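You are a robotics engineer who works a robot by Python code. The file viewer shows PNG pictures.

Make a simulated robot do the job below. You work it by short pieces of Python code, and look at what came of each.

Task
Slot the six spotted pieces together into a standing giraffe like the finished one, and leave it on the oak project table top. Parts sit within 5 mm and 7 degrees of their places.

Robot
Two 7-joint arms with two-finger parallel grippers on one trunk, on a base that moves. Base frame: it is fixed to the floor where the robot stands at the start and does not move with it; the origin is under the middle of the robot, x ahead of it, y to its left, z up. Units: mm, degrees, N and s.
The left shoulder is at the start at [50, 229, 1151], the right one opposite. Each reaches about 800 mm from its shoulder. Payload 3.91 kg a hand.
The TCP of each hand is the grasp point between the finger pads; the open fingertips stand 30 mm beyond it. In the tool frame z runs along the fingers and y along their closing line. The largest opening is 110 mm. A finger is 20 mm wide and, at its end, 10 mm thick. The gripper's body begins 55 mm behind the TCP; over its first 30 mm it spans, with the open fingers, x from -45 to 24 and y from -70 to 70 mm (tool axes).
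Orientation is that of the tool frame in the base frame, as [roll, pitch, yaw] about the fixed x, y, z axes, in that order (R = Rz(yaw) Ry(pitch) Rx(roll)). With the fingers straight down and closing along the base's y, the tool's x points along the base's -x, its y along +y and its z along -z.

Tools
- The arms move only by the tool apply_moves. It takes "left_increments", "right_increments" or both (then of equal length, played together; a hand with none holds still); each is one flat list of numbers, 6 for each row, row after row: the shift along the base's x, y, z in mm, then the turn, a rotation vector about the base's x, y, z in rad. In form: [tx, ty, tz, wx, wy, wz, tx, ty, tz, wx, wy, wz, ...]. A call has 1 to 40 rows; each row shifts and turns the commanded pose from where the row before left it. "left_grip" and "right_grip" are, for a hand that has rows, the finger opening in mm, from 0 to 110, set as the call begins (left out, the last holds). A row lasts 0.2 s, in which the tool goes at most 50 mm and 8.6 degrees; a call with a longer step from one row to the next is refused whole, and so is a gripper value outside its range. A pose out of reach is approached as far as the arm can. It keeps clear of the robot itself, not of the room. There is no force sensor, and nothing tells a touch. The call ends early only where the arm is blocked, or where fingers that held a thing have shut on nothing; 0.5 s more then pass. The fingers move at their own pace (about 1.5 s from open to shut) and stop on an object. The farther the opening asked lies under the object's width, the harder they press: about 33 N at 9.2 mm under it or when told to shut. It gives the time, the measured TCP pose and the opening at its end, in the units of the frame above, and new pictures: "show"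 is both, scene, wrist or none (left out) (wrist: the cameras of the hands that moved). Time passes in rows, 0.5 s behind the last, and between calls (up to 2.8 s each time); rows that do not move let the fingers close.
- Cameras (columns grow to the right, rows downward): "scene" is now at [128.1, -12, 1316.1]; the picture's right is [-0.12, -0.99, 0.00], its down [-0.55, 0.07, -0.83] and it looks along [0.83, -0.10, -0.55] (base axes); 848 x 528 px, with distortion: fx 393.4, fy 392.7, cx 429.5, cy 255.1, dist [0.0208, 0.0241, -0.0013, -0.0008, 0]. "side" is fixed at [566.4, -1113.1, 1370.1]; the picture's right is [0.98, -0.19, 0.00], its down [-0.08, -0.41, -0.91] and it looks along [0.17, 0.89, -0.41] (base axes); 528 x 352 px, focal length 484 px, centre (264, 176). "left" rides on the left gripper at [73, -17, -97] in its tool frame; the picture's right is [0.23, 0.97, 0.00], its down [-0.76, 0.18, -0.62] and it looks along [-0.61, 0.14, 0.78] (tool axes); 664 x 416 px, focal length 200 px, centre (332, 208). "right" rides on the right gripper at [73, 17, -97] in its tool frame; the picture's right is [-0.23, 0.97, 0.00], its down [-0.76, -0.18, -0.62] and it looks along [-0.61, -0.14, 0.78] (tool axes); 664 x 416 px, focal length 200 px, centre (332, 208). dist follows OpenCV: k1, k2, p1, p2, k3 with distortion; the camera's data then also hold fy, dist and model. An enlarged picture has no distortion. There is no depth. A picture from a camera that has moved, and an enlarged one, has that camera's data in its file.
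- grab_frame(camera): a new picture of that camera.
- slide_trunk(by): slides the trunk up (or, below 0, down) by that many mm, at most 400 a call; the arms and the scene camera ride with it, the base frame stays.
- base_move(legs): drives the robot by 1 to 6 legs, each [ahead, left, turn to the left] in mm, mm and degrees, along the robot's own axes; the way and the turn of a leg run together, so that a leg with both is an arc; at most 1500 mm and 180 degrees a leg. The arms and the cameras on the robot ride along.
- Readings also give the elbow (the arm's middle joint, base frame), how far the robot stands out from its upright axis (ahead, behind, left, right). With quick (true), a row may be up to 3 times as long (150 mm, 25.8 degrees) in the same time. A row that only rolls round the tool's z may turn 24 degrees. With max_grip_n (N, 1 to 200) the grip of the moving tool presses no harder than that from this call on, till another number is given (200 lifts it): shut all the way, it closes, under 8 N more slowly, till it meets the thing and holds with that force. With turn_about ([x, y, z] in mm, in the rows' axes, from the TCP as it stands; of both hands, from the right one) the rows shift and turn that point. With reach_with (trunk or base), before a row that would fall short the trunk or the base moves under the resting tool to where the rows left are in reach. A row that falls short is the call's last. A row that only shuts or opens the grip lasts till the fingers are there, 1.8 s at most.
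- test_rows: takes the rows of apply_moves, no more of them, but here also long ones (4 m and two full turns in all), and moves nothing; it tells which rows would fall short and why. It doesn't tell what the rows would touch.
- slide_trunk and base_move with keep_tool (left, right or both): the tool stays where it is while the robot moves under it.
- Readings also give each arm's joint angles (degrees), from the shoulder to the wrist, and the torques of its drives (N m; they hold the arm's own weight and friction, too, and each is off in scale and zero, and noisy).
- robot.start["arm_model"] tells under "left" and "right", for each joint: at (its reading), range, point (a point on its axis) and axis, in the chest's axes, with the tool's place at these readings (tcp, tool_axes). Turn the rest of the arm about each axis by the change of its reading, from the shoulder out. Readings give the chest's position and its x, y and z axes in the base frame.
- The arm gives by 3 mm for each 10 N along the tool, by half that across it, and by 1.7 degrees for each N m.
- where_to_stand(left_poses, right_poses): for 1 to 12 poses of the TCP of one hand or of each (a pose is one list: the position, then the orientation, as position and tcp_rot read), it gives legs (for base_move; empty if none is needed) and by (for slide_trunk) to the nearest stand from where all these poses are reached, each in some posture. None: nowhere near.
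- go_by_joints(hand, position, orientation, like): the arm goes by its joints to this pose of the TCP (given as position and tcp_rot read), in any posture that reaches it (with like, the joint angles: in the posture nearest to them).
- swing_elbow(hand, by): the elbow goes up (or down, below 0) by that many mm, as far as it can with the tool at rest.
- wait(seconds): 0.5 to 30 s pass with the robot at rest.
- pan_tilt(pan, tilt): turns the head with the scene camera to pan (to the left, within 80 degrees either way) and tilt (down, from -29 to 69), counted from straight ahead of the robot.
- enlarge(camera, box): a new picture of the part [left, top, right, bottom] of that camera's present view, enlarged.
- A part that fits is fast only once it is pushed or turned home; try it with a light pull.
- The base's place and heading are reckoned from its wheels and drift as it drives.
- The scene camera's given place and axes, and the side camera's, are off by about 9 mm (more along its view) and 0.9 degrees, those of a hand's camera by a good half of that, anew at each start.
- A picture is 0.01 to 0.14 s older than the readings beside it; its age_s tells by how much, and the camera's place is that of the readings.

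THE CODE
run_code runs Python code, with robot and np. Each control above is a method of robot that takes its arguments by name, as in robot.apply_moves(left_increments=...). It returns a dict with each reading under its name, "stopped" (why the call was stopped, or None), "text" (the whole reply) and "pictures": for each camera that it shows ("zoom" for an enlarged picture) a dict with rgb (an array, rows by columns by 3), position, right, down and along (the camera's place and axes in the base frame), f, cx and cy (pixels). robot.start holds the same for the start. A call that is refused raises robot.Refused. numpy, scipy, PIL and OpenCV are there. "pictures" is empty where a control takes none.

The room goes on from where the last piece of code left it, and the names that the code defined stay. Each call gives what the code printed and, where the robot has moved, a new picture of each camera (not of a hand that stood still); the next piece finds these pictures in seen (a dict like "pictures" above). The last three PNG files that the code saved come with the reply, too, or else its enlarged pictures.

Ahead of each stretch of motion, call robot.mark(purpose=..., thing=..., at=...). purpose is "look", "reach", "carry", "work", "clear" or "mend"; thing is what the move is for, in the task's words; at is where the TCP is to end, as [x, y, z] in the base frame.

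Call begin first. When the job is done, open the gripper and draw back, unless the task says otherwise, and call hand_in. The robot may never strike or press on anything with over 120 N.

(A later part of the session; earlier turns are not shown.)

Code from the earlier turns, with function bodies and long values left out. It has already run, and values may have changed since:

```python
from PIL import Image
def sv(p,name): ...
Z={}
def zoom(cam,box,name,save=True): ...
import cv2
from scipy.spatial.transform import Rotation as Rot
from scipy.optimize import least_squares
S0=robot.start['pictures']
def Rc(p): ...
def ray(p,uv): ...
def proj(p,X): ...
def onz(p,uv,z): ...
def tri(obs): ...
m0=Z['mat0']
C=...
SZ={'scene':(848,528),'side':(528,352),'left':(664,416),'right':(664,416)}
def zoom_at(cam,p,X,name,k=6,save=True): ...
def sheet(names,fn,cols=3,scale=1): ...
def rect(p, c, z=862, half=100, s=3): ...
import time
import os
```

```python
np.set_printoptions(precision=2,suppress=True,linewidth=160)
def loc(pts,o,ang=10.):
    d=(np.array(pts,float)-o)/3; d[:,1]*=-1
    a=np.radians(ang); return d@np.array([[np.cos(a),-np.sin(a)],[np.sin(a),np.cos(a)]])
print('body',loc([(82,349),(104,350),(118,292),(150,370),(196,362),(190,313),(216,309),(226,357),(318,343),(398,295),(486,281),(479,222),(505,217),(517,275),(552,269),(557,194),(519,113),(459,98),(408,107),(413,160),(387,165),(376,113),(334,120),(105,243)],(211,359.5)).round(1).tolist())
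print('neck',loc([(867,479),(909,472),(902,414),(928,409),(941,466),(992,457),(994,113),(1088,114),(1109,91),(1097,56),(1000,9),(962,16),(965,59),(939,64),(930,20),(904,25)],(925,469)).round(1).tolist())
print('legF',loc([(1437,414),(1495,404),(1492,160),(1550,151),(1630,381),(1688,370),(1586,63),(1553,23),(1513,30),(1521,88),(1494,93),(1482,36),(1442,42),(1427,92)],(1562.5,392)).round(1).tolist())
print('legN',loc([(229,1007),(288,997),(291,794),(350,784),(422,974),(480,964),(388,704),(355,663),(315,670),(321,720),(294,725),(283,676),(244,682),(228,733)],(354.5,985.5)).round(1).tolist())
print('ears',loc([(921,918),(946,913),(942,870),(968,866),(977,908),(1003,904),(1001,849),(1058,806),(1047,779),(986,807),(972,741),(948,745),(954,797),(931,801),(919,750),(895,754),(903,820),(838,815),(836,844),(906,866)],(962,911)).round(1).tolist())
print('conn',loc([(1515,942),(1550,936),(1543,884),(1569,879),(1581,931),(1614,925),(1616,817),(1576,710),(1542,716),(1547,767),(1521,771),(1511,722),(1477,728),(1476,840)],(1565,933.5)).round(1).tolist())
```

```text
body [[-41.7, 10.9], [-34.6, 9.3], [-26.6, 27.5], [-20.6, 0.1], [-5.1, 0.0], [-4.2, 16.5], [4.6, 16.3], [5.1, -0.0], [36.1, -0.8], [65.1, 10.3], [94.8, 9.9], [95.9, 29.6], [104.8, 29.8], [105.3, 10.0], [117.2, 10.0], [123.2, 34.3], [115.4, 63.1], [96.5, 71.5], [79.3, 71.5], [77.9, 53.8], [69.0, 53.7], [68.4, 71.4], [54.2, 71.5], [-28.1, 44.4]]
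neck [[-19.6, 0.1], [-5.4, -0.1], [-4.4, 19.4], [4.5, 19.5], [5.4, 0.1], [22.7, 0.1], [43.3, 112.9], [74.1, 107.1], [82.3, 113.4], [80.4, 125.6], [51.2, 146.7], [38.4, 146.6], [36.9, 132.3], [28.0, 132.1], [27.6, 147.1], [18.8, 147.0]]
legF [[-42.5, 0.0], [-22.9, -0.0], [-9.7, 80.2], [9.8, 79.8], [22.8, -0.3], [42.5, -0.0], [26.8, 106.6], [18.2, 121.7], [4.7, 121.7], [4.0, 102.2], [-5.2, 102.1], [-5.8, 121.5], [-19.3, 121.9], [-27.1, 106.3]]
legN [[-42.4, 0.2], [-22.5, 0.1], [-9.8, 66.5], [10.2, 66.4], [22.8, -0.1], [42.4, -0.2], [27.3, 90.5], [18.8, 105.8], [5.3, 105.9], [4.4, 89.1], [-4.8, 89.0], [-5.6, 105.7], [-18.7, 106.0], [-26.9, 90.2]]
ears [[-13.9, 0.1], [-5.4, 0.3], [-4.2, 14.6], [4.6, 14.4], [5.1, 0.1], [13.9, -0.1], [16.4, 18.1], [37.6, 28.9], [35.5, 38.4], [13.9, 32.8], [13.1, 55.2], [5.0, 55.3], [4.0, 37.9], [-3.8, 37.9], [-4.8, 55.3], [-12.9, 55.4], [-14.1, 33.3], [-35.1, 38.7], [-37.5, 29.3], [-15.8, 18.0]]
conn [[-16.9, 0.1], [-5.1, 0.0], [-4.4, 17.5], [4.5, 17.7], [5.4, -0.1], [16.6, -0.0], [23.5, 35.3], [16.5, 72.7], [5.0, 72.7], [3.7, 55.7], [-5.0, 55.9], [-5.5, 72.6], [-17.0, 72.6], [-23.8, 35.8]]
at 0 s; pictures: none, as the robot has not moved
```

```python
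from scipy.ndimage import map_coordinates, gaussian_filter
SH=dict(T=8.5,W=9.0,cw=1.2,ch=1.6)
def addv(pre,pts):
    for i,(a,b) in enumerate(pts): SH[f'{pre}{i}u']=a;SH[f'{pre}{i}v']=b
addv('b',[(-41.7,10.9),(-34.6,9.3),(-26.6,27.5),(123.2,34.3),(115.4,63.1),(-28.1,44.4),(36,-0.8)])
SH.update(b_u0=-20.6,b_d1=16.4,b_u1=65,b_v1=10,b_s2=100.2,b_d2=19.7,b_u2=117.2,b_u3=96.5,b_vt=71.5,b_s3=73.5,b_d3=17.7,b_u4=54.2)
addv('n',[(43.3,112.9),(74.1,107.1),(82.3,113.4),(80.4,125.6)])
SH.update(n_u0=-19.6,n_d1=19.5,n_u1=22.7,n_u2=51.2,n_vt=147,n_s2=32.6,n_d2=14.7,n_u3=18.8)
for k,H,d,hc,hs in (('F',121.7,19.6,80,106.5),('N',105.9,16.8,66.5,90.3)):
    SH.update({k+'_H':H,k+'_d':d,k+'_hc':hc,k+'_hs':hs,k+'_u0':42.5,k+'_u1':22.8,k+'_u2':9.9,k+'_u3':27,k+'_u4':18.8})
addv('e',[(16,18),(37.5,29.1),(35.3,38.5),(14,33)])
SH.update(e_u0=13.9,e_d=14.5,e_H=55.3,e_u1=13,e_u2=4.9,e_u3=3.9,e_v3=37.9)
SH.update(c_u0=16.8,c_d1=17.6,c_u1=23.6,c_v1=35.5,c_u2=16.8,c_H=72.6,c_d2=17)
def poly(n,S=None):
    S=S or SH; h=S['W']/2;cw=S['cw'];ch=S['ch']
    def sb(u,v,d): return [(u-h-cw,v),(u-h,v+ch),(u-h,v+d),(u+h,v+d),(u+h,v+ch),(u+h+cw,v)]
    def st(u,v,d): return [(u+h+cw,v),(u+h,v-ch),(u+h,v-d),(u-h,v-d),(u-h,v-ch),(u-h-cw,v)]
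    V=lambda k,s=1:(s*S[k+'u'],S[k+'v'])
    if n=='body':
        P=[V('b0'),V('b1'),V('b2'),(S['b_u0'],0)]+sb(0,0,S['b_d1'])+[V('b6'),(S['b_u1'],S['b_v1'])]+sb(S['b_s2'],S['b_v1'],S['b_d2'])+[(S['b_u2'],S['b_v1']),V('b3'),V('b4'),(S['b_u3'],S['b_vt'])]+st(S['b_s3'],S['b_vt'],S['b_d3'])+[(S['b_u4'],S['b_vt']),V('b5')]
    elif n=='neck':
        P=[(S['n_u0'],0)]+sb(0,0,S['n_d1'])+[(S['n_u1'],0),V('n0'),V('n1'),V('n2'),V('n3'),(S['n_u2'],S['n_vt'])]+st(S['n_s2'],S['n_vt'],S['n_d2'])+[(S['n_u3'],S['n_vt'])]
    elif n in('legF','legN'):
        g=lambda s:S[n[3]+'_'+s]
        P=[(-g('u0'),0),(-g('u1'),0),(-g('u2'),g('hc')),(g('u2'),g('hc')),(g('u1'),0),(g('u0'),0),(g('u3'),g('hs')),(g('u4'),g('H'))]+st(0,g('H'),g('d'))+[(-g('u4'),g('H')),(-g('u3'),g('hs'))]
    elif n=='ears':
        H=S['e_H']
        P=[(-S['e_u0'],0)]+sb(0,0,S['e_d'])+[(S['e_u0'],0),V('e0'),V('e1'),V('e2'),V('e3'),(S['e_u1'],H),(S['e_u2'],H),(S['e_u3'],S['e_v3']),(-S['e_u3'],S['e_v3']),(-S['e_u2'],H),(-S['e_u1'],H),V('e3',-1),V('e2',-1),V('e1',-1),V('e0',-1)]
    elif n=='conn':
        P=[(-S['c_u0'],0)]+sb(0,0,S['c_d1'])+[(S['c_u0'],0),(S['c_u1'],S['c_v1']),(S['c_u2'],S['c_H'])]+st(0,S['c_H'],S['c_d2'])+[(-S['c_u2'],S['c_H']),(-S['c_u1'],S['c_v1'])]
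    return np.array(P,float)
def verts(n,S=None):
    S=S or SH; P=poly(n,S);k=len(P)
    return np.r_[np.c_[P,np.full(k,S['T']/2)],np.c_[P,np.full(k,-S['T']/2)]]
def TT(R=np.eye(3),t=(0,0,0)):
    M=np.eye(4);M[:3,:3]=R;M[:3,3]=t;return M
def DT(x): return TT(Rot.from_rotvec(np.radians(x[3:6])).as_matrix(),x[:3])
def UD(M): return np.r_[M[:3,3],np.degrees(Rot.from_matrix(M[:3,:3]).as_rotvec())]
inv=np.linalg.inv
def ap(M,X): return np.asarray(X,float)@M[:3,:3].T+M[:3,3]
def camT(p):
    U,_,Vt=np.linalg.svd(Rc(p)); return TT(U@Vt,p['position'])
def pj(p,Xc): return np.c_[p['f']*Xc[:,0]/Xc[:,2]+p['cx'],p['f']*Xc[:,1]/Xc[:,2]+p['cy']]
_mk={}
def pmask(n):
    P=poly(n);key=(n,P.round(2).tobytes())
    if key not in _mk:
        lo=P.min(0)-1;sz=((P.max(0)+1-lo)*10).astype(int)
        m=np.zeros((sz[1],sz[0]),np.uint8);cv2.fillPoly(m,[((P-lo)*10).round().astype(np.int32)],1)
        _mk[key]=(cv2.erode(m,np.ones((5,5),np.uint8)),lo,P.max(0)+1)
    return _mk[key]
def slab(X,O,lo,hi):
    D=O-X;D=np.where(abs(D)<1e-9,1e-9,D)
    a=(lo-X)/D;b=(hi-X)/D
    return np.maximum(np.minimum(a,b).max(1),0),np.minimum(np.maximum(a,b).min(1),1),D
def occ(Xc,item):
    n,M=item; Mi=inv(M); X=ap(Mi,Xc);O=Mi[:3,3]
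    if not isinstance(n,str):
        t0,t1,D=slab(X,O,np.array(n[0],float),np.array(n[1],float));return t1>t0
    m,lo,hi=pmask(n);h=SH['T']/2-0.15
    t0,t1,D=slab(X,O,np.r_[lo,-h],np.r_[hi,h]); out=np.zeros(len(X),bool);ok=t1>t0
    if ok.any():
        ts=t0[ok,None]+(t1-t0)[ok,None]*np.linspace(0,1,60)[None]
        Q=X[ok,None,:2]+ts[...,None]*D[ok,None,:2]
        I=((Q-lo)*10).round().astype(int)
        out[ok]=m[np.clip(I[...,1],0,m.shape[0]-1),np.clip(I[...,0],0,m.shape[1]-1)].any(1)
    return out
def samples(p,n,M,others=(),step=6):
    # M: piece->camera. kinds: 0 face/side crease, 1 face/background, 2 side/background
    P=poly(n);k=len(P);V=verts(n);Vc=ap(M,V);O=inv(M)[:3,3];T=SH['T']
    E=np.roll(P,-1,0)-P;N=np.c_[E[:,1],-E[:,0]];N/=np.linalg.norm(N,axis=1)[:,None]
    mid=P+E/2;dist=np.linalg.norm(np.c_[O[:2]-mid,np.full(k,O[2])],axis=1)
    sv_=((O[:2]-P)*N).sum(1)/dist; wid=sv_*T*p['f']/dist
    L=[]
    for i in range(k):
        j=(i+1)%k
        for s,off in((1,0),(-1,k)):
            fv=(O[2]*s-T/2)/dist[i]
            if fv>0:
                if fv<0.03: continue
                if wid[i]>2.5: L.append((i+off,j+off,0,np.r_[-N[i],0]))
                elif wid[i]<0.2: L.append((i+off,j+off,1,np.r_[-N[i],0]))
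            elif wid[i]>3: L.append((i+off,j+off,2,np.array([0,0,-s])))
        a,b=sv_[i-1],sv_[i]
        if E[i-1,0]*E[i,1]-E[i-1,1]*E[i,0]>0 and a*b<0:
            e=E[i] if b>0 else -E[i-1]
            L.append((i,i+k,2,np.r_[e/np.linalg.norm(e),0]))
    R=[]
    H,W=p['rgb'].shape[:2]
    for a,b,kind,ins in L:
        if min(Vc[a,2],Vc[b,2])<15: continue
        q=pj(p,Vc[[a,b]]);ln=np.linalg.norm(q[1]-q[0])
        if ln<4: continue
        m=int(min(max(1,(ln-4)//step),300));mg=min(0.4,2.5/ln);t=mg+(1-2*mg)*(np.arange(m)+.5)/m
        X=Vc[a]+t[:,None]*(Vc[b]-Vc[a]);uv=pj(p,X);tg=(q[1]-q[0])/ln;nr=np.array([-tg[1],tg[0]])
        if (pj(p,X[:1]+0.1*(M[:3,:3]@ins))[0]-uv[0])@nr>0:nr=-nr
        R.append(np.c_[np.full(m,a),np.full(m,b),np.full(m,kind),uv,np.tile(nr,(m,1)),X])
    if not R: return np.zeros((0,10))
    R=np.vstack(R);R=R[(R[:,3]>4)&(R[:,3]<W-4)&(R[:,4]>4)&(R[:,4]<H-4)]
    for it in [(n,M)]+list(others):
        if len(R): R=R[~occ(R[:,7:10],it)]
    return R
def measure(p,R,rng,thr=14):
    if len(R)==0: return np.zeros((0,5))
    if '_f' not in p: p['_f']=cv2.GaussianBlur(np.asarray(p['rgb']).astype(np.float32),(0,0),0.6)
    s=np.arange(-rng-3,rng+3.01,0.5);nr=R[:,5:7];tg=np.c_[nr[:,1],-nr[:,0]]
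    pr=0
    for o in(-1.2,0,1.2):
        Q=(R[:,None,3:5]+s[None,:,None]*nr[:,None]+o*tg[:,None]-0.5).astype(np.float32)
        pr=pr+cv2.remap(p['_f'],Q[...,0],Q[...,1],cv2.INTER_LINEAR,borderMode=cv2.BORDER_REPLICATE)/3
    g=np.zeros(pr.shape[:2]);g[:,1:-1]=np.linalg.norm(pr[:,2:]-pr[:,:-2],axis=2)
    I=np.roll(pr,5,1);Ou=np.roll(pr,-5,1)
    face=lambda c:(c[...,0]>105)&(c[...,0]-c[...,2]>30)|(c.min(-1)>215)
    dark=lambda c:(c[...,0]<175)&(c[...,1]<125)&(c[...,0]>=c[...,2]-3)&(c[...,0]>=c[...,1]-3)
    kd=R[:,2][:,None]
    ok=np.where(kd==0,face(I)&(I[...,0]-Ou[...,0]>40),np.where(kd==1,face(I),dark(I)&(Ou.sum(-1)>I.sum(-1)+15)))
    both=(kd==1)&face(Ou)&(Ou[...,0]-Ou[...,2]>30)
    pk=(g>=np.roll(g,1,1))&(g>=np.roll(g,-1,1))&(abs(s)<=rng)[None]&ok&(g>thr)
    if rng>3: pk&=~both
    sc_=np.where(pk,np.minimum(g,90)*np.exp(-0.5*(s/(0.8*rng))**2)[None],0)
    i=sc_.argmax(1);r=np.arange(len(R));good=sc_[r,i]>0;i=np.clip(i,2,len(s)-3)
    w=np.stack([g[r,i+d] for d in(-2,-1,0,1,2)],1);w=np.maximum(w-0.5*w[:,2:3],0)+1e-9
    off=s[i]+0.5*(w@np.arange(-2,3))/w.sum(1)
    wt=np.where(both[r,i],0.3,1.0)
    return np.c_[R[:,:2],R[:,3:5]+off[:,None]*nr,wt][good]
def eres(p,Vc,m):
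    a=Vc[m[:,0].astype(int)];b=Vc[m[:,1].astype(int)];l=np.cross(a,b)
    l/=np.linalg.norm(l[:,:2],axis=1)[:,None]
    return (l[:,0]*(m[:,2]-p['cx'])+l[:,1]*(m[:,3]-p['cy'])+l[:,2]*p['f'])*m[:,4]
def overlay(p,items,extra=(),col=(0,80,255)):
    im=np.asarray(p['rgb']).copy()
    for i,(n,M) in enumerate(items):
        R=samples(p,n,M,[x for j,x in enumerate(items) if j!=i]+list(extra),step=4)
        for u,v in R[:,3:5]: cv2.circle(im,(int(round((u-.5)*4)),int(round((v-.5)*4))),3,col,-1,cv2.LINE_AA,2)
    return im
Rz=lambda a:Rot.from_euler('z',a,degrees=True).as_matrix()
Rx=lambda a:Rot.from_euler('x',a,degrees=True).as_matrix()
Ry=lambda a:Rot.from_euler('y',a,degrees=True).as_matrix()
# hand-picked correspondences for the first alignment: (view, piece, vertex index, pixel)
def r2px(cam,n,uv):
    i=list(C).index(n);u=uv[0]-600*(i%3);v=uv[1]-600*(i//3)
    return proj(Z[f's0_{cam}_{n}'],[C[n][0]-(u/3-100),C[n][1]+(v/3-100),862])[0]
obs=[]
for cam,n,vi,uv in [('side','body',3,(150,370)),('side','body',18,(552,269)),('side','body',20,(519,113)),('scene','body',3,(90,448)),('scene','body',18,(499,345)),('scene','body',20,(464,184)),
 ('side','neck',0,(867,479)),('side','neck',7,(992,457)),('side','neck',8,(994,113)),('scene','neck',0,(805,543)),('scene','neck',7,(932,521)),('scene','neck',8,(932,166)),
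 ('side','legF',0,(1437,414)),('side','legF',5,(1688,370)),('side','legF',2,(1492,160)),('scene','legF',0,(1381,475)),('scene','legF',5,(1637,432)),
 ('side','legN',0,(229,1007)),('side','legN',5,(480,964)),('side','legN',2,(291,794)),('scene','legN',0,(181,1067)),('scene','legN',2,(244,847)),
 ('side','ears',9,(1058,806)),('side','ears',20,(836,844)),('side','ears',7,(1003,904)),('scene','ears',9,(1011,873)),('scene','ears',20,(784,911)),('scene','ears',7,(954,975)),
 ('side','conn',0,(1515,942)),('side','conn',9,(1576,710)),('side','conn',7,(1614,925)),('scene','conn',0,(1468,1019)),('scene','conn',9,(1532,783)),('scene','conn',7,(1569,1002))]:
    obs.append((f's0_{cam}_{n}',cam,n,vi,r2px(cam,n,uv)))
for view,cam,n,vi,uv in [('legN','left','legN',0,(521,742-416)),('legN','left','legN',5,(387,510-416)),('legN','left','legN',3,(239,597-416)),('legF','left','legF',5,(1730-1328,131)),('legF','left','legF',3,(1562-1328,192)),('body','left','body',18,(360,102)),('conn','left','conn',9,(1526-1328,557-416)),
  ('legN','right','legN',0,(490,657-416)),('legN','right','legN',5,(416,529-416)),('legN','right','legN',3,(300,626-416)),('conn','right','conn',0,(1787-1328,614-416)),('conn','right','conn',16,(1592-1328,671-416))]:
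    obs.append((f's0_{cam}_{view}',cam,n,vi,np.array(uv,float)))
names=list(C);cams=['scene','side','left','right']
sig={'scene':[6,6,8,.55,.55,.55],'side':[6,6,8,.55,.55,.55],'left':[3,3,4,.35,.35,.35],'right':[3,3,4,.35,.35,.35]}
def unpack(x):
    cc={c:x[6*i:6*i+6] for i,c in enumerate(cams)}
    ps={n:TT(Rz(x[25+3*i+2]),[x[25+3*i],x[25+3*i+1],x[24]]) for i,n in enumerate(names)}
    return cc,ps
def f0(x):
    cc,ps=unpack(x);r=[cc[c]/sig[c] for c in cams]
    for v,c,n,vi,uv in obs:
        M=inv(camT(Z[v])@DT(cc[c]))@ps[n]; r.append((pj(Z[v],ap(M,verts(n)[[vi]]))[0]-uv)/1.5)
    return np.concatenate(r)
x0=np.r_[np.zeros(24),858,np.concatenate([[C[n][0],C[n][1]+40,190] for n in names])]
s=least_squares(f0,x0);X0=s.x;cc,ps=unpack(X0)
print(cc,X0[24:]);print(f0(X0)[24:].round(1))
```

```text
{'scene': array([ 0.78,  1.92, -0.74,  0.07, -0.29, -0.04]), 'side': array([ -1.11, -14.84,  22.28,   0.27,  -0.07,   0.04]), 'left': array([-3.69, -1.67,  2.54,  0.01,  0.29,  0.25]), 'right': array([-0.65, -0.11, -1.12,  0.06, -0.03,  0.48])} [ 867.1   890.39   21.45  190.17  934.26 -121.56  190.06  785.52 -180.46  189.83  670.52 -216.95  189.88  709.23  -87.76  189.63  621.2   -17.47  189.99]
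[-0.4  0.2 -0.1  0.2  0.  -0.2  0.2 -0.3  0.  -0.3 -1.   0.2 -0.   0.3 -0.1  0.3  0.2 -0.3  0.3 -0.1  0.4 -0.1 -0.9  0.6  0.3  0.1 -0.2 -0.1 -0.2 -0.6  0.3
 -0.   0.7  0.1  0.2 -0.  -0.2  0.2 -0.  -0.3  0.5 -0.5 -0.6 -0.1 -0.1 -0.1 -0.   0.1  0.1  0.1 -0.7 -0.1 -0.2  0.1  0.9 -0.   0.4  0.2  0.  -0.4  0.3  0.3
 -0.3  0.3  0.3 -0.2 -0.   0.4 -0.   0.6 -0.4 -0.1  0.5 -0.5  0.3  0.3  0.5 -0.2 -1.   0.3 -0.1 -0.5  0.3  0.3 -0.3 -0.1 -0.4 -0.8 -0.4  0.3  0.8  0.1]
at 0 s; pictures: none, as the robot has not moved
```

```python
def solve(V,free,views,prior=None,shape=(),sched=(6,3,2),esig=1.5,verbose=True,step=6,extra_res=None,nfev=8):
    # views: list of (pic, fn(V)->[(piece,M piece->cam)], fn(V)->occluders)
    prior=prior or {};idx={};k=0
    for f in free: idx[f]=slice(k,k+len(V[f]));k+=len(V[f])
    x=np.r_[np.concatenate([V[f] for f in free]),[SH[s] for s in shape]];s0=x[k:].copy()
    def un(x):
        W=dict(V);W.update({f:x[idx[f]] for f in free});S=dict(SH);S.update(zip(shape,x[k:]));return W,S
    for rng in sched:
        ms=[]
        for p,fn,oc in views:
            its=fn(V);ex=oc(V) if oc else []
            ms.append([measure(p,samples(p,n,M,[y for j,y in enumerate(its) if j!=i]+ex,step),rng) for i,(n,M) in enumerate(its)])
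        c=max(0.5,rng/4)
        def edge(W,S):
            vs={};out=[]
            for (p,fn,oc),mm in zip(views,ms):
                rr=[np.zeros(0)]
                for (n,M),m in zip(fn(W),mm):
                    if len(m):
                        if n not in vs: vs[n]=verts(n,S)
                        rr.append(eres(p,ap(M,vs[n]),m))
                out.append(np.concatenate(rr))
            return out
        def f(x):
            W,S=un(x);e=np.concatenate(edge(W,S));e=np.sign(e)*c*np.sqrt(np.log1p((e/c)**2))/esig
            r=[e,(x[k:]-s0)/3]+[(W[q]-prior[q][0])/prior[q][1] for q in free if q in prior]
            if extra_res: r.append(extra_res(W,S))
            return np.concatenate(r)
        for it in range(nfev):
            W,S=un(x);e0=np.concatenate(edge(W,S));w=1/np.sqrt(1+(e0/c)**2)/esig
            def g(x):
                W,S=un(x);r=[np.concatenate(edge(W,S))*w,(x[k:]-s0)/3]+[(W[q]-prior[q][0])/prior[q][1] for q in free if q in prior]
                if extra_res: r.append(extra_res(W,S))
                return np.concatenate(r)
            r0=g(x);J=np.stack([(g(x+1e-4*np.eye(len(x))[i])-r0)/1e-4 for i in range(len(x))],1)
            Hs=J.T@J+1e-4*np.eye(len(x));ne=len(e0);dx=np.zeros(len(x));ww=np.ones(len(r0))
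            for _ in range(10):
                Hs=(J*ww[:,None]).T@J+1e-4*np.eye(len(x));dx=-np.linalg.solve(Hs,J.T@(ww*r0))
                e1=(r0+J@dx)[:ne]/w;ww[:ne]=(1/(1+(e1/c)**2)/esig**2)/w**2
            x=x+dx
            if abs(dx).max()<0.15: break
        W,S=un(x);V.update(W);SH.update(S)
    if verbose: print('n/med px:',[(len(e),round(float(np.median(abs(e))),2) if len(e) else None) for e in edge(W,S)])
    cov=inv(Hs);solve.cov=cov;solve.idx=idx;sd=np.sqrt(np.diag(cov))
    return {f:sd[idx[f]] for f in free}
V={'c_'+c:cc[c].copy() for c in cams};V['zp']=X0[24:25].copy()
for i,n in enumerate(names):V['p_'+n]=X0[25+3*i:28+3*i].copy()
def lying(W,n): q=W['p_'+n];return TT(Rz(q[2]),[q[0],q[1],W['zp'][0]])
def tcpT(r,h): return TT(Rot.from_euler('xyz',r[h+'_tcp_rot'],degrees=True).as_matrix(),r[h+'_position'])
def grip_boxes(op):
    h=op/2;B=[([-47,-72,-130],[27,72,-52])]
    for s in(1,-1):
        B+=[([-13,min(s*(h-1.5),s*(h+14)),-5],[13,max(s*(h-1.5),s*(h+14)),32]),([-17,min(s*(h-1.5),s*(h+22)),-60],[17,max(s*(h-1.5),s*(h+22)),8])]
    return B
def mkview0(vn,c,ns):
    p=Z[vn];Tc=camT(p);st=robot.start
    return (p,lambda W:(lambda Ci:[(n,Ci@lying(W,n)) for n in ns])(inv(Tc@DT(W['c_'+c]))),lambda W:[(b,inv(Tc@DT(W['c_'+c]))@tcpT(st,h)) for h in('left','right') for b in grip_boxes(110)])
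views0=[mkview0(f's0_{c}_{n}',c,[n]) for c in('scene','side') for n in names]+[mkview0(f's0_left_{n}','left',[n]) for n in('body','legF','legN','ears','conn')]+[mkview0(f's0_right_{n}','right',[n]) for n in('legN','ears','conn')]
PR={'c_'+c:(np.zeros(6),np.array(sig[c])) for c in cams}
t=time.time()
sd_=solve(V,list(V),views0,PR,shape=list(SH),sched=(4,2,2))
print(time.time()-t)
for k in V:print(k,V[k],sd_[k])
print({k:round(float(v),2) for k,v in SH.items()})
sheet([overlay(p,fn(V),oc(V)) for p,fn,oc in views0[:6]],'o1.png',cols=2)
```

```text
n/med px: [(170, 0.06), (170, 0.09), (128, 0.06), (135, 0.05), (152, 0.09), (160, 0.07), (152, 0.07), (171, 0.05), (230, 0.05), (197, 0.08), (111, 0.12), (65, 0.12), (32, 0.13), (72, 0.18), (227, 0.28), (0, None), (89, 0.14), (44, 0.13), (0, None), (68, 0.17)]
1.7141170501708984
c_scene [ 2.55 -0.47 -5.71 -0.16 -0.48  0.01] [2.58 2.27 2.73 0.06 0.18 0.1 ]
c_side [ -0.05 -10.36  17.1    0.37   0.04   0.01] [4.04 2.86 4.74 0.05 0.18 0.08]
c_left [-2.21 -2.12  1.99 -0.16  0.36  0.27] [2.32 2.22 2.63 0.1  0.16 0.15]
c_right [-0.15  0.62  0.21  0.22 -0.11  0.56] [2.38 2.28 2.62 0.25 0.27 0.15]
zp [863.61] [2.9]
p_body [894.86  23.42 190.02] [3.27 2.75 0.39]
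p_neck [ 938.92 -120.89  189.9 ] [3.34 2.75 0.43]
p_legF [ 788.77 -180.87  189.94] [2.87 2.52 0.19]
p_legN [ 672.84 -217.87  189.95] [2.59 2.41 0.19]
p_ears [712.01 -87.46 189.92] [2.69 2.37 0.24]
p_conn [623.55 -16.64 189.94] [2.53 2.28 0.21]
{'T': 8.83, 'W': 8.91, 'cw': 1.48, 'ch': 1.83, 'b0u': -42.74, 'b0v': 11.22, 'b1u': -34.75, 'b1v': 9.33, 'b2u': -26.81, 'b2v': 28.26, 'b3u': 124.06, 'b3v': 34.76, 'b4u': 116.11, 'b4v': 64.66, 'b5u': -28.71, 'b5v': 45.18, 'b6u': 34.66, 'b6v': -0.87, 'b_u0': -21.07, 'b_d1': 17.06, 'b_u1': 64.29, 'b_v1': 10.94, 'b_s2': 101.08, 'b_d2': 19.87, 'b_u2': 117.9, 'b_u3': 98.0, 'b_vt': 72.78, 'b_s3': 74.36, 'b_d3': 17.87, 'b_u4': 54.26, 'n0u': 43.6, 'n0v': 115.02, 'n1u': 75.17, 'n1v': 109.02, 'n2u': 83.1, 'n2v': 114.96, 'n3u': 81.51, 'n3v': 127.0, 'n_u0': -20.03, 'n_d1': 19.68, 'n_u1': 22.87, 'n_u2': 51.57, 'n_vt': 149.04, 'n_s2': 33.55, 'n_d2': 14.84, 'n_u3': 18.9, 'F_H': 123.43, 'F_d': 19.74, 'F_hc': 81.32, 'F_hs': 107.37, 'F_u0': 42.8, 'F_u1': 22.69, 'F_u2': 9.85, 'F_u3': 26.91, 'F_u4': 18.8, 'N_H': 107.56, 'N_d': 17.76, 'N_hc': 67.68, 'N_hs': 91.74, 'N_u0': 42.78, 'N_u1': 22.64, 'N_u2': 9.81, 'N_u3': 26.86, 'N_u4': 18.91, 'e0u': 16.05, 'e0v': 17.84, 'e1u': 37.9, 'e1v': 29.82, 'e2u': 35.68, 'e2v': 38.9, 'e3u': 14.0, 'e3v': 33.0, 'e_u0': 13.95, 'e_d': 14.84, 'e_H': 55.73, 'e_u1': 13.05, 'e_u2': 4.88, 'e_u3': 3.82, 'e_v3': 37.92, 'c_u0': 16.98, 'c_d1': 17.81, 'c_u1': 23.92, 'c_v1': 36.75, 'c_u2': 16.97, 'c_H': 73.65, 'c_d2': 17.79}
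at 0 s; pictures: o1.png
```

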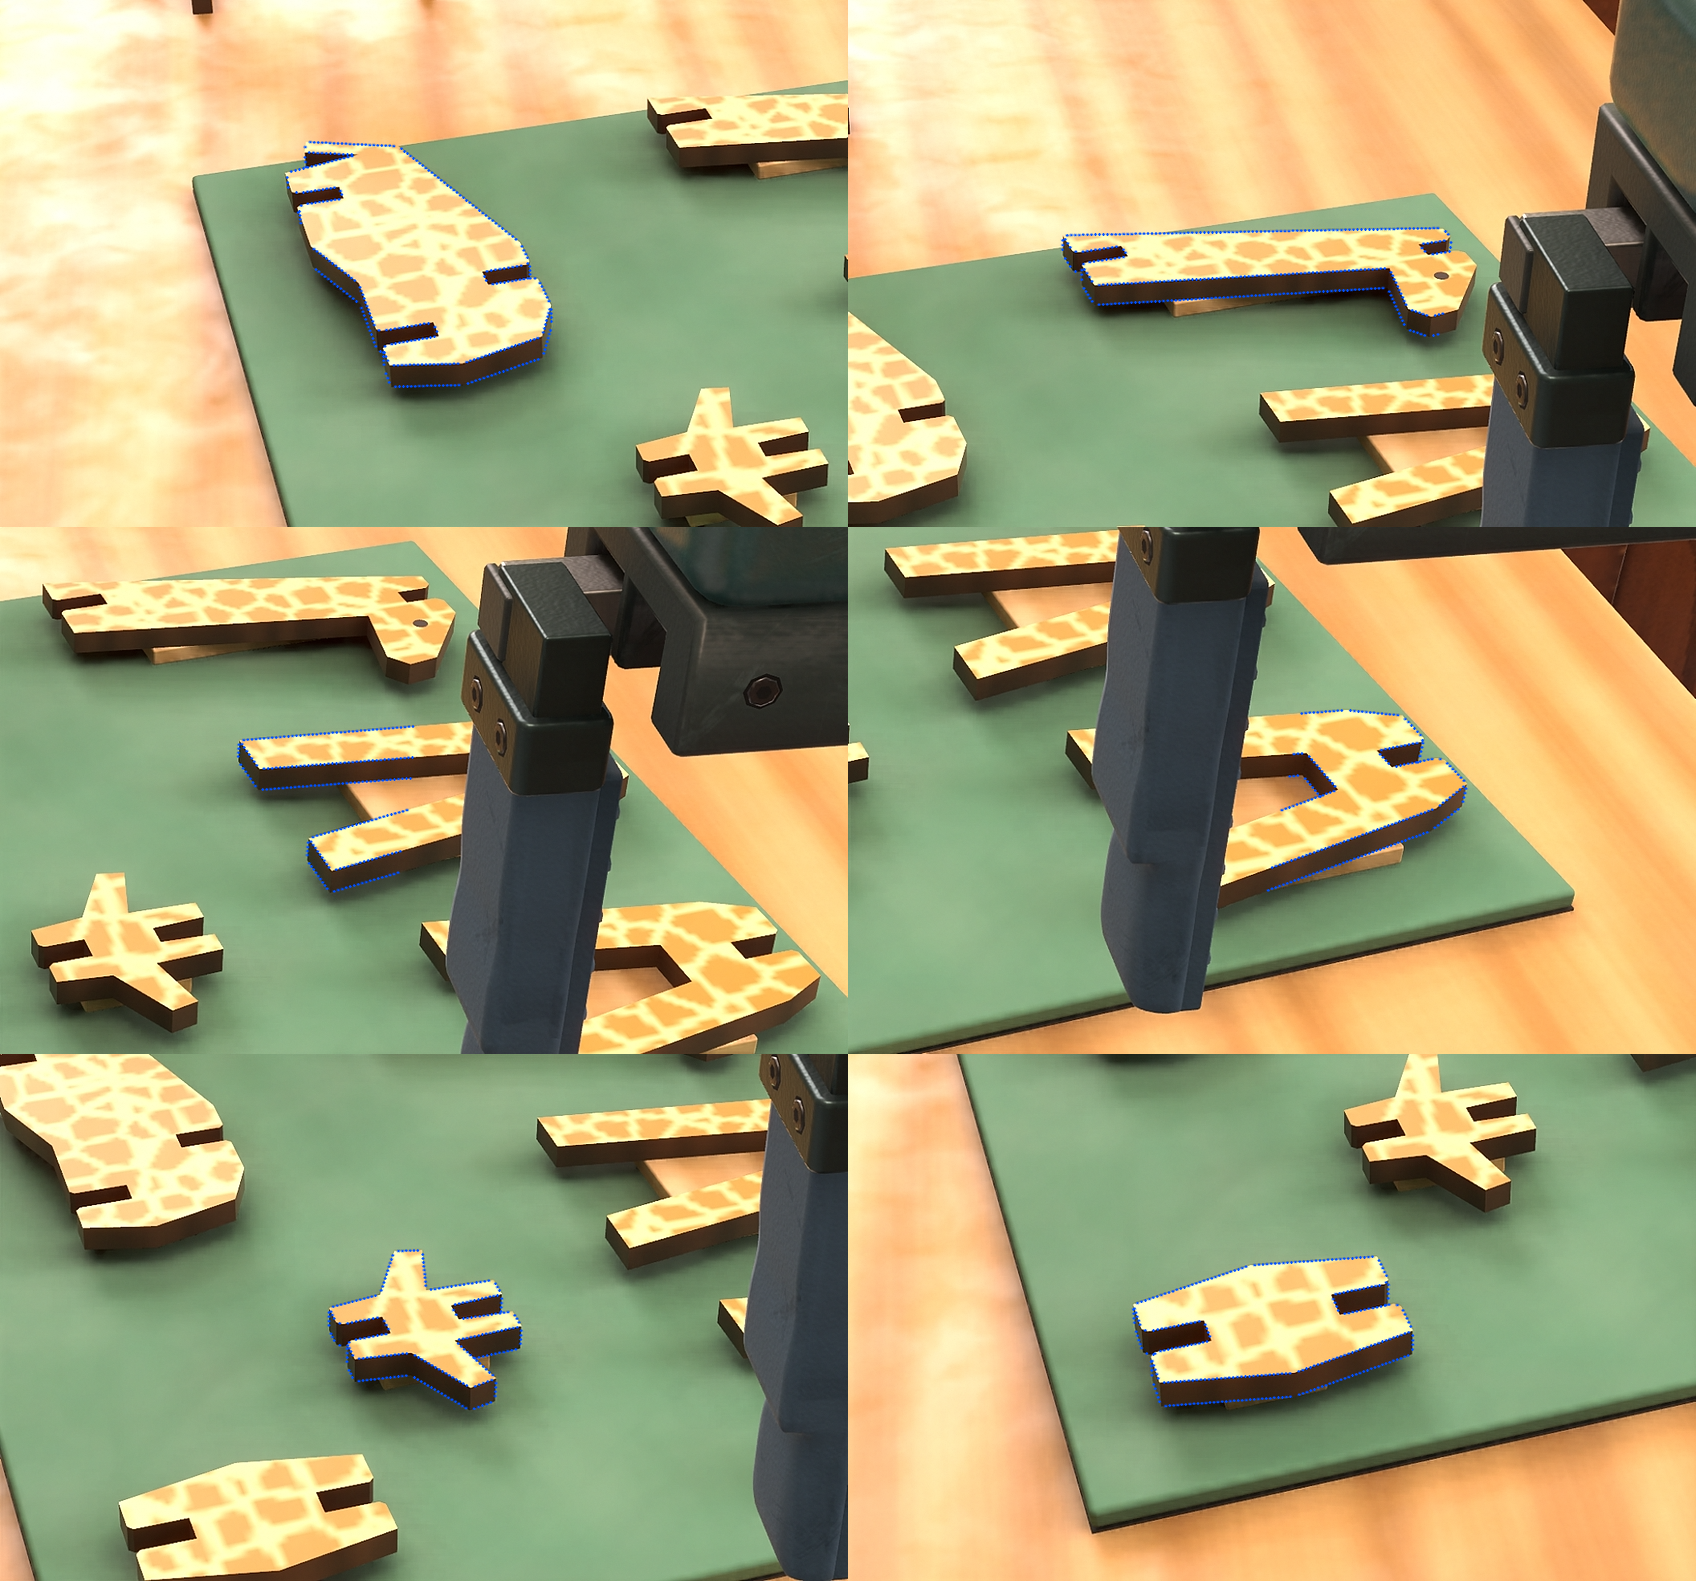

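```python
def corr(p,c,M=None):
    T=camT(p)@DT(V['c_'+c]) if M is None else M;q=dict(p);q.update(position=T[:3,3],right=T[:3,0],down=T[:3,1],along=T[:3,2]);return q
def asm(S=None):
    # pose of each piece in the body's frame
    S=S or SH;A={'body':np.eye(4)}
    A['legN']=TT(Ry(90),[0,S['b_d1']-(S['N_H']-S['N_d']),0])
    A['legF']=TT(Ry(90),[S['b_s2'],S['b_v1']+S['b_d2']-(S['F_H']-S['F_d']),0])
    vc=S['b_vt']-S['b_d3']-S['c_d1'];A['conn']=TT(Ry(90),[S['b_s3'],vc,0])
    vn=vc+S['c_H']-S['c_d2']-S['n_d1'];A['neck']=TT(np.eye(3),[S['b_s3'],vn,0])
    A['ears']=TT(Ry(90),[S['b_s3']+S['n_s2'],vn+S['n_vt']-S['n_d2']-S['e_d'],0]);return A
A=asm();print({k:v[:3,3] for k,v in A.items()})
pf=tri([(corr(Z['g0'],'scene'),(531,462)),(corr(Z['g1'],'side'),(202,345))]);ph=tri([(corr(Z['g0'],'scene'),(306,478)),(corr(Z['g1'],'side'),(108,263))]);print(pf,ph)
d=pf[0]-ph[0];yaw=np.degrees(np.arctan2(d[1],d[0]))
def standT(q): return TT(Rz(q[3])@Rx(90),q[:3])@TT(np.eye(3),[0,-A['legN'][1,3],0])
V['ref']=np.r_[ph[0]+Rz(yaw)@[-4.5,43,0],yaw]
zoom('scene',[320,62,461,150],'g3',False)
def mkref(vn,c):
    p=Z[vn];Tc=camT(p);return (p,lambda W:(lambda M:[(n,M@A[n]) for n in A])(inv(Tc@DT(W['c_'+c]))@standT(W['ref'])),None)
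viewsR=[mkref('g0','scene'),mkref('g3','scene'),mkref('g1','side'),mkref('g2','side')]
solve(V,['ref'],viewsR,sched=(8,4,2));print(V['ref'])
sheet([overlay(p,fn(V)) for p,fn,oc in viewsR],'o1.png',cols=2)
def rectL(p,M,w,box,s=4):
    u=np.arange(box[0],box[2],1/s)+.5/s;v=np.arange(box[3],box[1],-1/s)-.5/s;U,Vv=np.meshgrid(u,v)
    uv=proj(p,ap(M,np.c_[U.ravel(),Vv.ravel(),np.full(U.size,w)])).astype(np.float32)-.5
    return cv2.remap(np.asarray(p['rgb']),uv[:,0].reshape(U.shape),uv[:,1].reshape(U.shape),cv2.INTER_CUBIC)
for c in('scene','side'):
    ims=[]
    for n in names:
        P=poly(n);ce=((P.min(0)+P.max(0))/20).round()*10;box=[ce[0]-90,ce[1]-90,ce[0]+90,ce[1]+90]
        im=rectL(corr(Z[f's0_{c}_{n}'],c),lying(V,n),-4.5,box,3)
        f=lambda P:np.c_[(P[:,0]-box[0])*3,(box[3]-P[:,1])*3].round().astype(np.int32)
        cv2.polylines(im,[f(P)],True,(0,0,255),1)
        for g in range(0,180,20):
            cv2.putText(im,str(int(box[0]+g)),(g*3,535),0,.4,(255,255,255));cv2.putText(im,str(int(box[3]-g)),(0,g*3),0,.4,(255,255,255))
            for g2 in range(0,180,20): cv2.circle(im,(g*3,g2*3),1,(255,255,255),-1)
        ims.append(im)
    sheet(ims,f'blk_{c}.png')
```

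```text
{'body': array([0., 0., 0.]), 'legN': array([  0.  , -72.74,   0.  ]), 'legF': array([101.08, -72.88,   0.  ]), 'conn': array([74.36, 37.1 ,  0.  ]), 'neck': array([74.36, 73.28,  0.  ]), 'ears': array([107.9 , 192.65,   0.  ])}
(array([1112.79,  -37.51,  844.07]), [0.2, 0.2]) (array([1108.12,   63.57,  844.3 ]), [0.0, 0.0])
n/med px: [(377, 0.14), (185, 0.17), (470, 0.19), (238, 0.61)]
[1149.99   69.64  843.49  -87.29]
at 0 s; pictures: o1.png, blk_scene.png, blk_side.png
```

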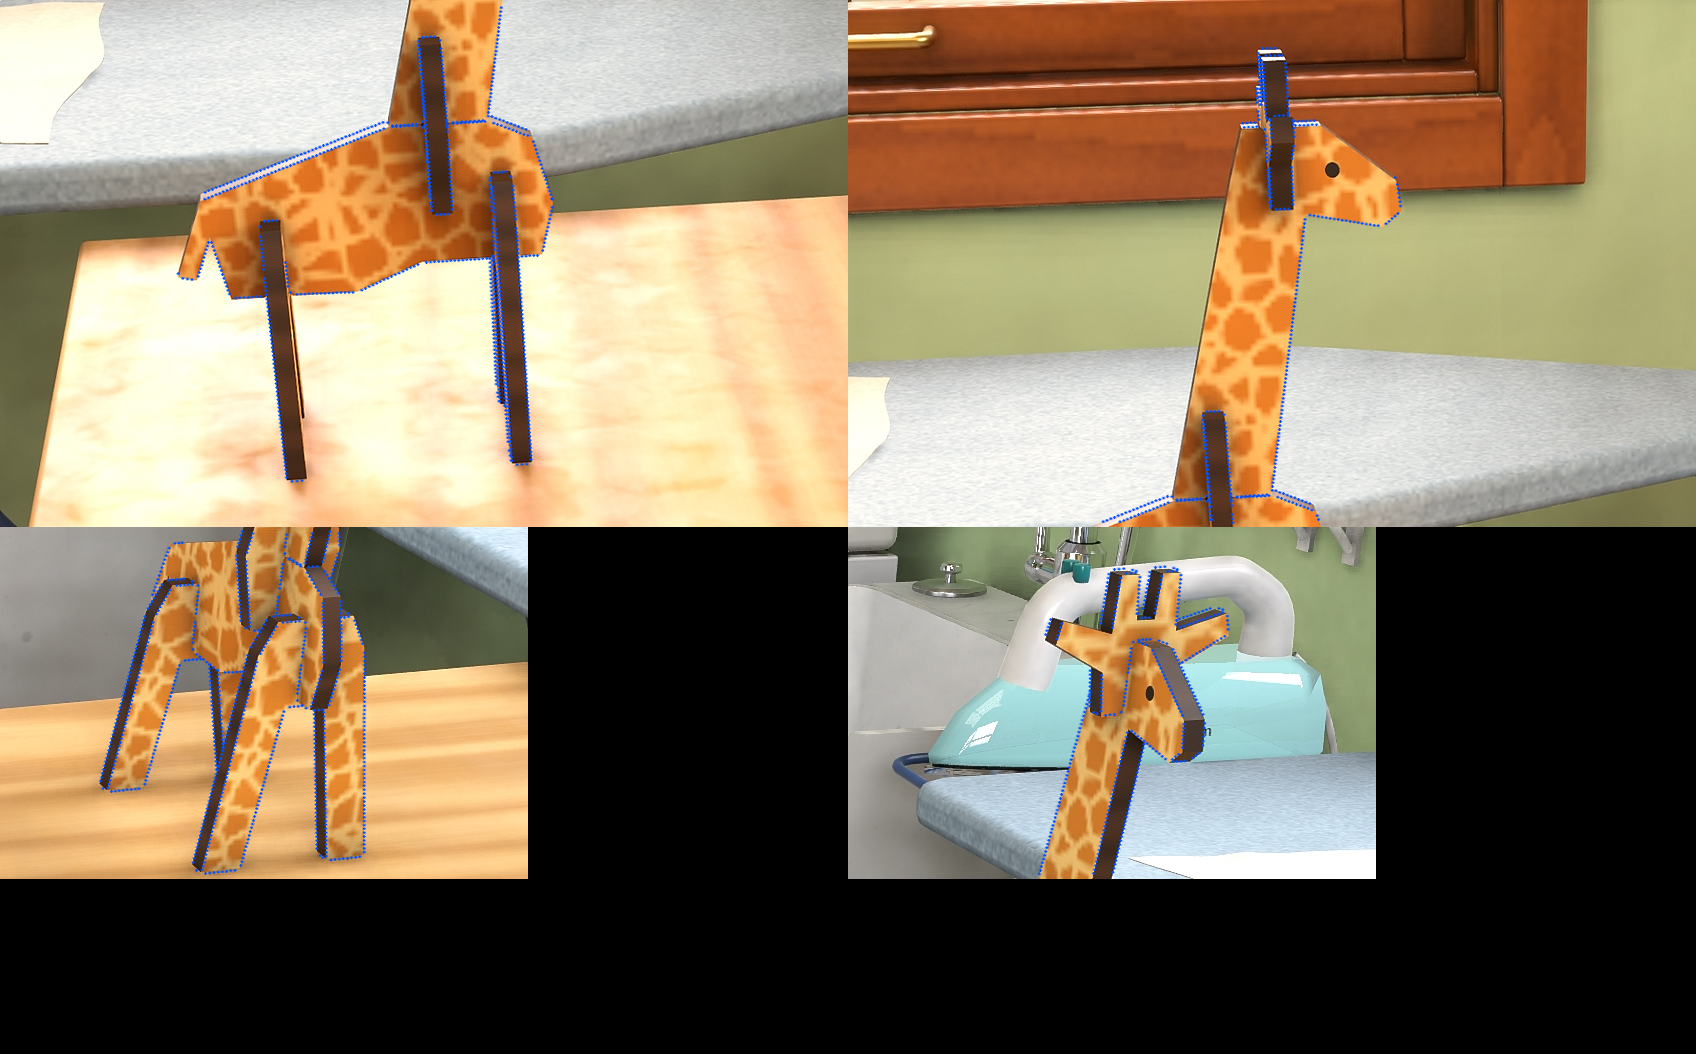

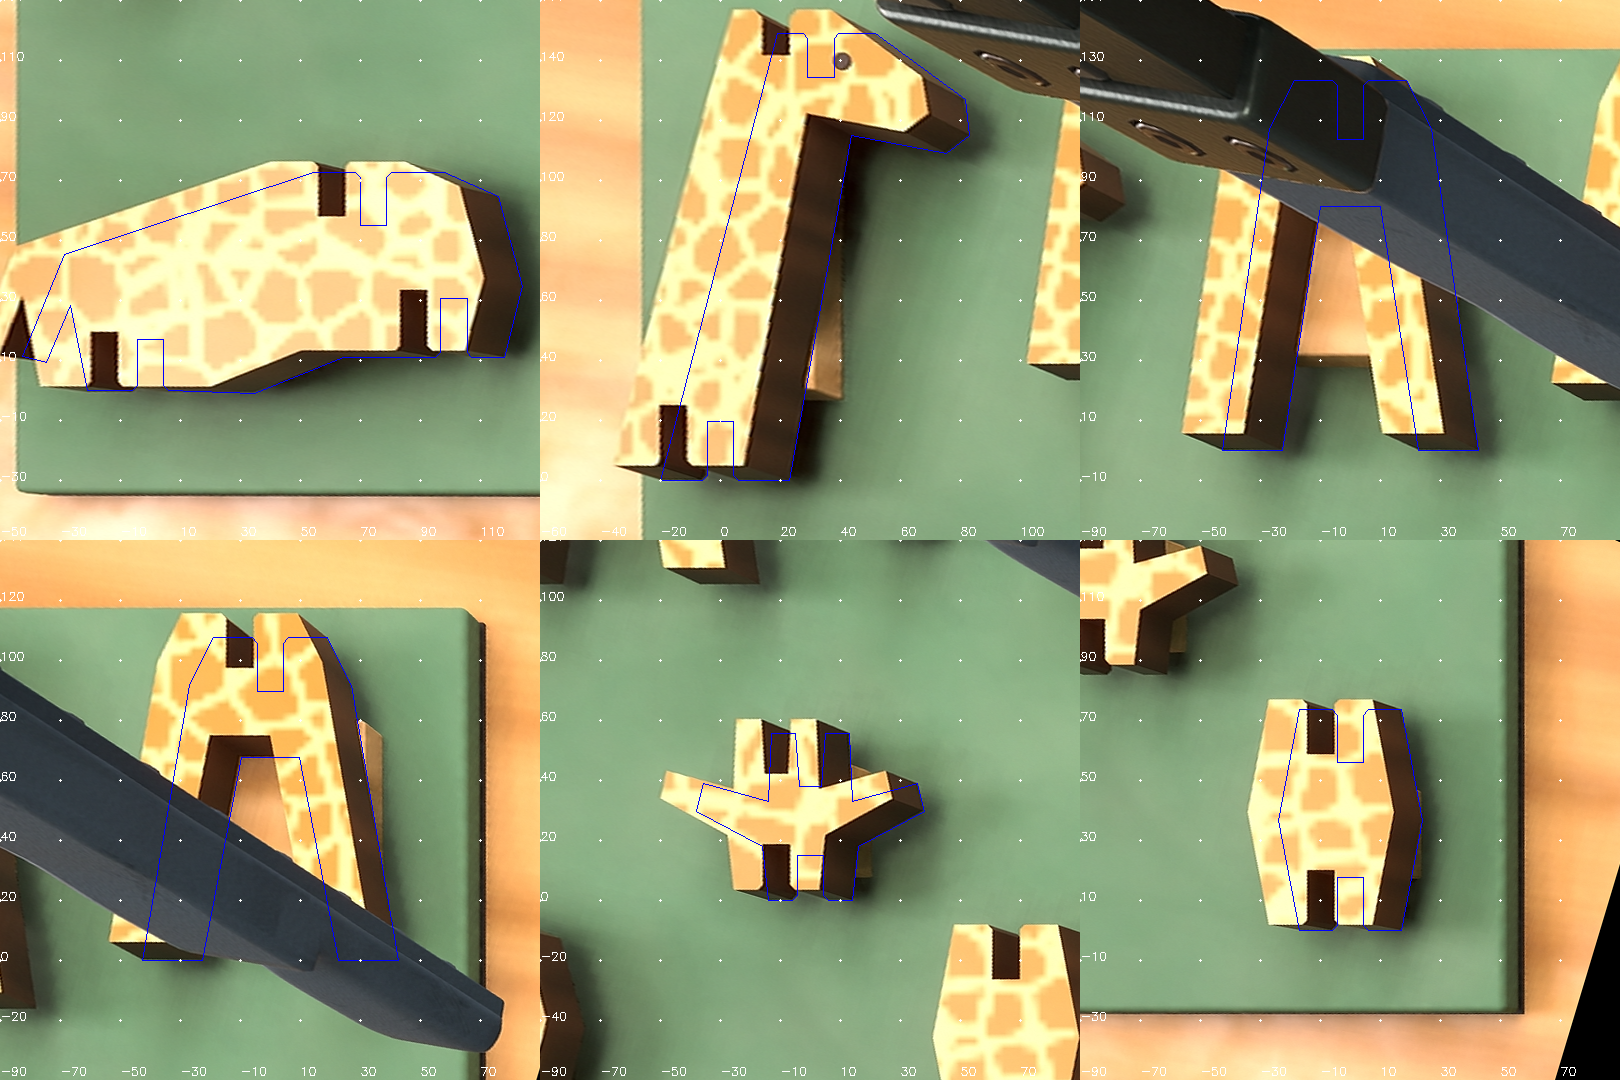

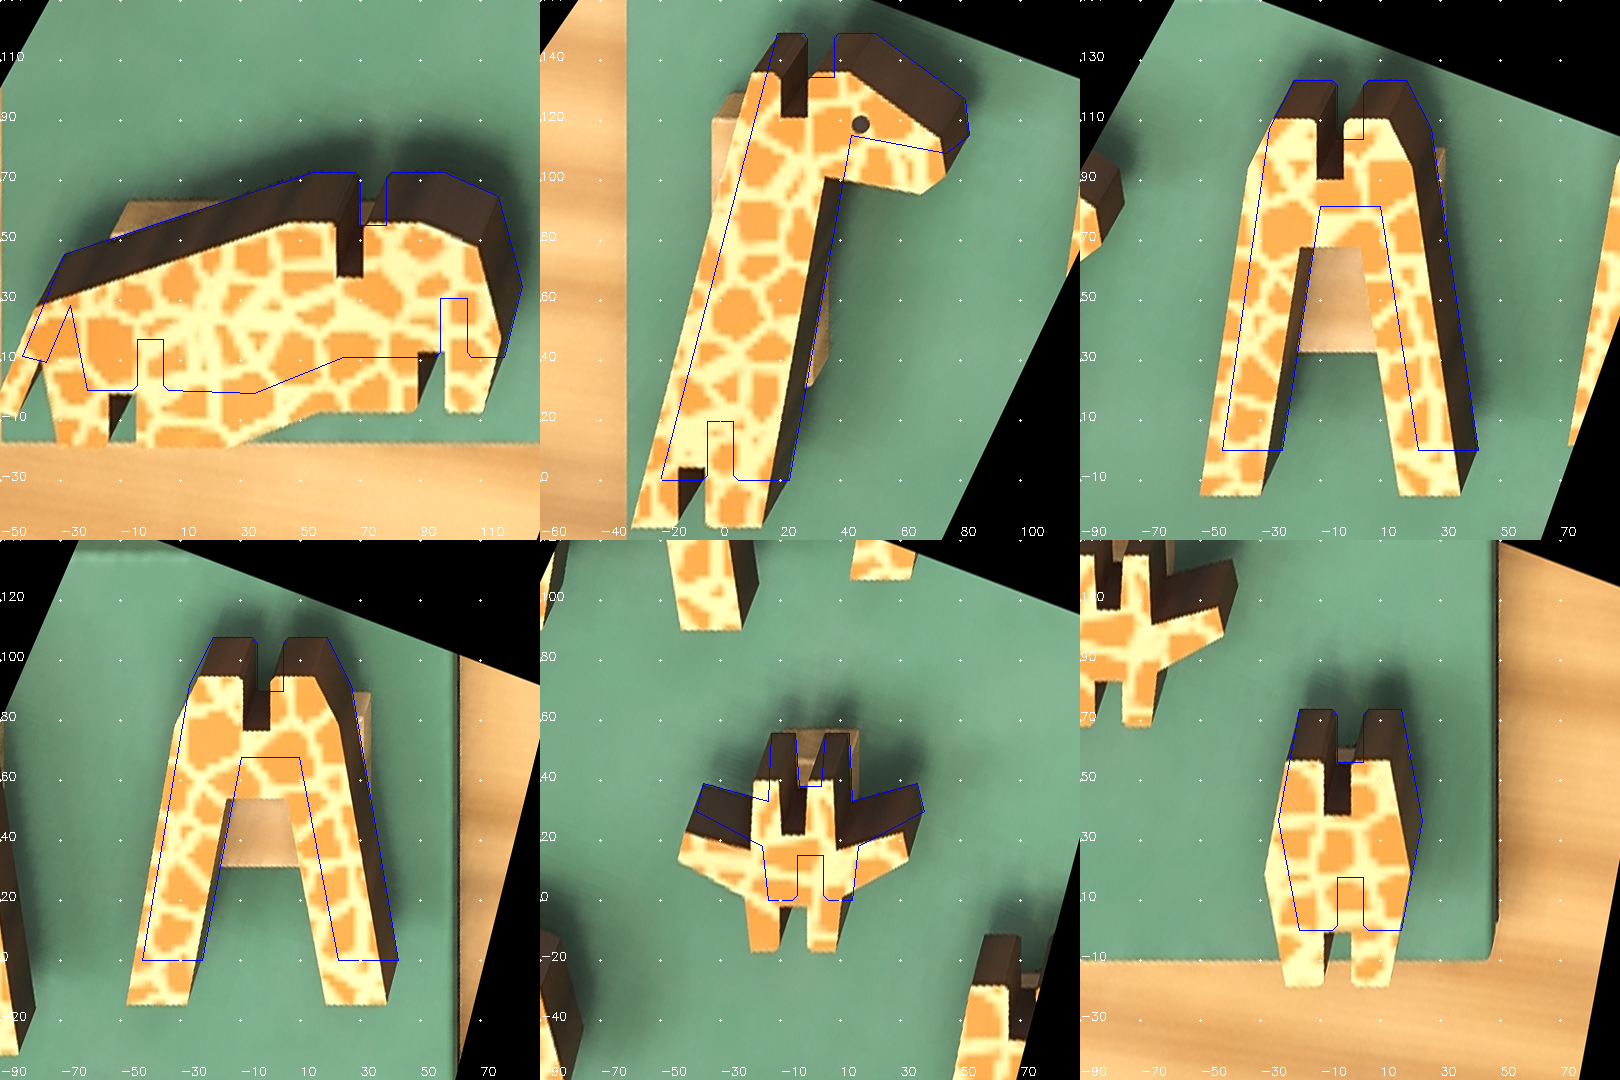

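```python
def mkref(vn,c):
    p=Z[vn];Tc=camT(p);return (p,lambda W:(lambda M:[(n,M@A[n]@TT(np.eye(3),[0,W['dv'][i],0])) for i,n in enumerate(A)])(inv(Tc@DT(W['c_'+c]))@standT(W['ref'])),None)
viewsR=[mkref('g0','scene'),mkref('g3','scene'),mkref('g1','side'),mkref('g2','side')]
V['dv']=np.zeros(6);PR['dv']=(np.zeros(6),np.array([1,.1,.1,1,1,1]))
for i in range(4):
    A=asm();sd_=solve(V,list(V),views0+viewsR,PR,shape=list(SH),sched=(2,),verbose=i==3)
for k in V:print(k,V[k],sd_[k])
print({k:round(float(v),2) for k,v in SH.items()})
sc,sd,lf,rt=[corr(S0[c],c) for c in cams]
for nm,o in dict(nl=[(sc,(283,390)),(sd,(159,171)),(lf,(329,113)),(rt,(526,139))],nr=[(sc,(666,341)),(sd,(172,318))],fl=[(sc,(323,165)),(sd,(452,144))],cabfoot=[(lf,(328,73)),(rt,(404,86))]).items():print(nm,tri(o))
print('fr',onz(sc,(499,155),845),'cab r foot',onz(rt,(292,118),0),onz(rt,(404,86),0),onz(lf,(328,73),0))
zoom('side',[0,200,228,352],'knee',False);zoom('right',[230,0,450,138],'rtop',False);zoom('side',[20,85,108,145],'sfing',False);zoom('left',[170,130,500,300],'lfing',False)
sheet(['knee','rtop','sfing','lfing'],'o1.png',cols=2)
for n,uv in dict(neck=(15,60),body=(50,35),legF=(0,70)).items():
    X=ap(lying(V,n),[*uv,21]);r=robot.where_to_stand(right_poses=[[*X,180,0,100]]);print(n,X,r['text'])
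```

```text
n/med px: [(173, 0.06), (171, 0.09), (130, 0.09), (130, 0.07), (151, 0.11), (163, 0.06), (153, 0.07), (169, 0.08), (231, 0.06), (196, 0.09), (112, 0.14), (63, 0.13), (30, 0.31), (82, 0.29), (226, 0.26), (0, None), (88, 0.17), (38, 0.15), (0, None), (68, 0.18), (378, 0.11), (189, 0.12), (467, 0.1), (238, 0.12)]
c_scene [ 1.94  0.21 -4.27 -0.07 -0.45  0.01] [2.47 2.2  2.51 0.04 0.16 0.1 ]
c_side [ -1.29 -12.79  17.77   0.28   0.1   -0.03] [3.69 2.48 2.71 0.04 0.17 0.08]
c_left [-2.84 -2.51  1.74 -0.27  0.42  0.27] [2.19 2.18 2.61 0.08 0.14 0.15]
c_right [ 0.11  0.81  0.75  0.18 -0.06  0.56] [2.37 2.27 2.59 0.25 0.27 0.15]
zp [864.26] [2.41]
p_body [894.79  24.01 189.82] [2.37 2.62 0.26]
p_neck [ 939.07 -120.59  189.85] [2.34 2.69 0.22]
p_legF [ 788.9  -180.41  189.96] [2.29 2.45 0.19]
p_legN [ 672.97 -217.24  189.96] [2.28 2.31 0.19]
p_ears [712.15 -87.19 189.89] [2.28 2.35 0.24]
p_conn [623.72 -16.5  189.97] [2.28 2.26 0.21]
ref [1149.98   69.44  844.69  -87.36] [2.5  3.13 2.41 0.19]
dv [-0.26  0.02  0.   -0.4  -0.58 -0.91] [0.33 0.1  0.1  0.33 0.3  0.35]
{'T': 8.84, 'W': 8.92, 'cw': 1.64, 'ch': 1.76, 'b0u': -42.93, 'b0v': 11.89, 'b1u': -34.77, 'b1v': 9.85, 'b2u': -26.98, 'b2v': 29.34, 'b3u': 123.79, 'b3v': 35.81, 'b4u': 115.82, 'b4v': 65.46, 'b5u': -28.92, 'b5v': 45.69, 'b6u': 34.24, 'b6v': -0.24, 'b_u0': -20.97, 'b_d1': 17.71, 'b_u1': 64.29, 'b_v1': 11.82, 'b_s2': 100.94, 'b_d2': 19.9, 'b_u2': 117.75, 'b_u3': 97.85, 'b_vt': 73.5, 'b_s3': 74.05, 'b_d3': 17.83, 'b_u4': 54.1, 'n0u': 43.36, 'n0v': 114.62, 'n1u': 75.2, 'n1v': 108.87, 'n2u': 83.07, 'n2v': 114.9, 'n3u': 81.1, 'n3v': 126.69, 'n_u0': -19.97, 'n_d1': 19.63, 'n_u1': 22.86, 'n_u2': 51.36, 'n_vt': 148.49, 'n_s2': 33.3, 'n_d2': 14.68, 'n_u3': 18.63, 'F_H': 123.01, 'F_d': 19.66, 'F_hc': 81.16, 'F_hs': 107.19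, 'F_u0': 42.77, 'F_u1': 22.69, 'F_u2': 9.82, 'F_u3': 26.89, 'F_u4': 18.83, 'N_H': 107.31, 'N_d': 17.72, 'N_hc': 67.57, 'N_hs': 91.6, 'N_u0': 42.77, 'N_u1': 22.65, 'N_u2': 9.79, 'N_u3': 26.83, 'N_u4': 18.87, 'e0u': 15.96, 'e0v': 17.77, 'e1u': 37.79, 'e1v': 29.7, 'e2u': 35.67, 'e2v': 38.77, 'e3u': 13.94, 'e3v': 32.87, 'e_u0': 13.89, 'e_d': 14.8, 'e_H': 55.6, 'e_u1': 12.98, 'e_u2': 4.9, 'e_u3': 3.91, 'e_v3': 37.81, 'c_u0': 16.95, 'c_d1': 17.78, 'c_u1': 23.89, 'c_v1': 36.72, 'c_u2': 16.94, 'c_H': 73.47, 'c_d2': 17.68}
nl (array([514.68, 156.52, 842.52]), [0.6, 2.2, 0.7, 1.3])
nr (array([ 541.12, -449.26,  839.96]), [0.8, 0.8])
fl (array([1418.1 ,  196.07,  845.66]), [0.0, 0.0])
cabfoot (array([514.84, 147.83, 100.83]), [2.8, 2.8])
fr [1442.83 -410.07  845.  ] cab r foot [ 546.49 -446.38    0.  ] [536.79 174.89   0.  ] [520.74 150.07   0.  ]
neck [ 934.56 -182.27  885.26] legs: [[225.0, -75.0, 0.0], [0.0, 0.0, 60.0]]
by: 0.0
body [851.5  -19.   885.26] legs: [[150.0, 0.0, 0.0], [0.0, 0.0, 60.0]]
by: 0.0
legF [ 801.02 -249.35  885.26] legs: [[225.0, -75.0, 0.0], [0.0, 0.0, 15.0]]
by: 0.0
at 0 s; pictures: scene, side, o1.png
```

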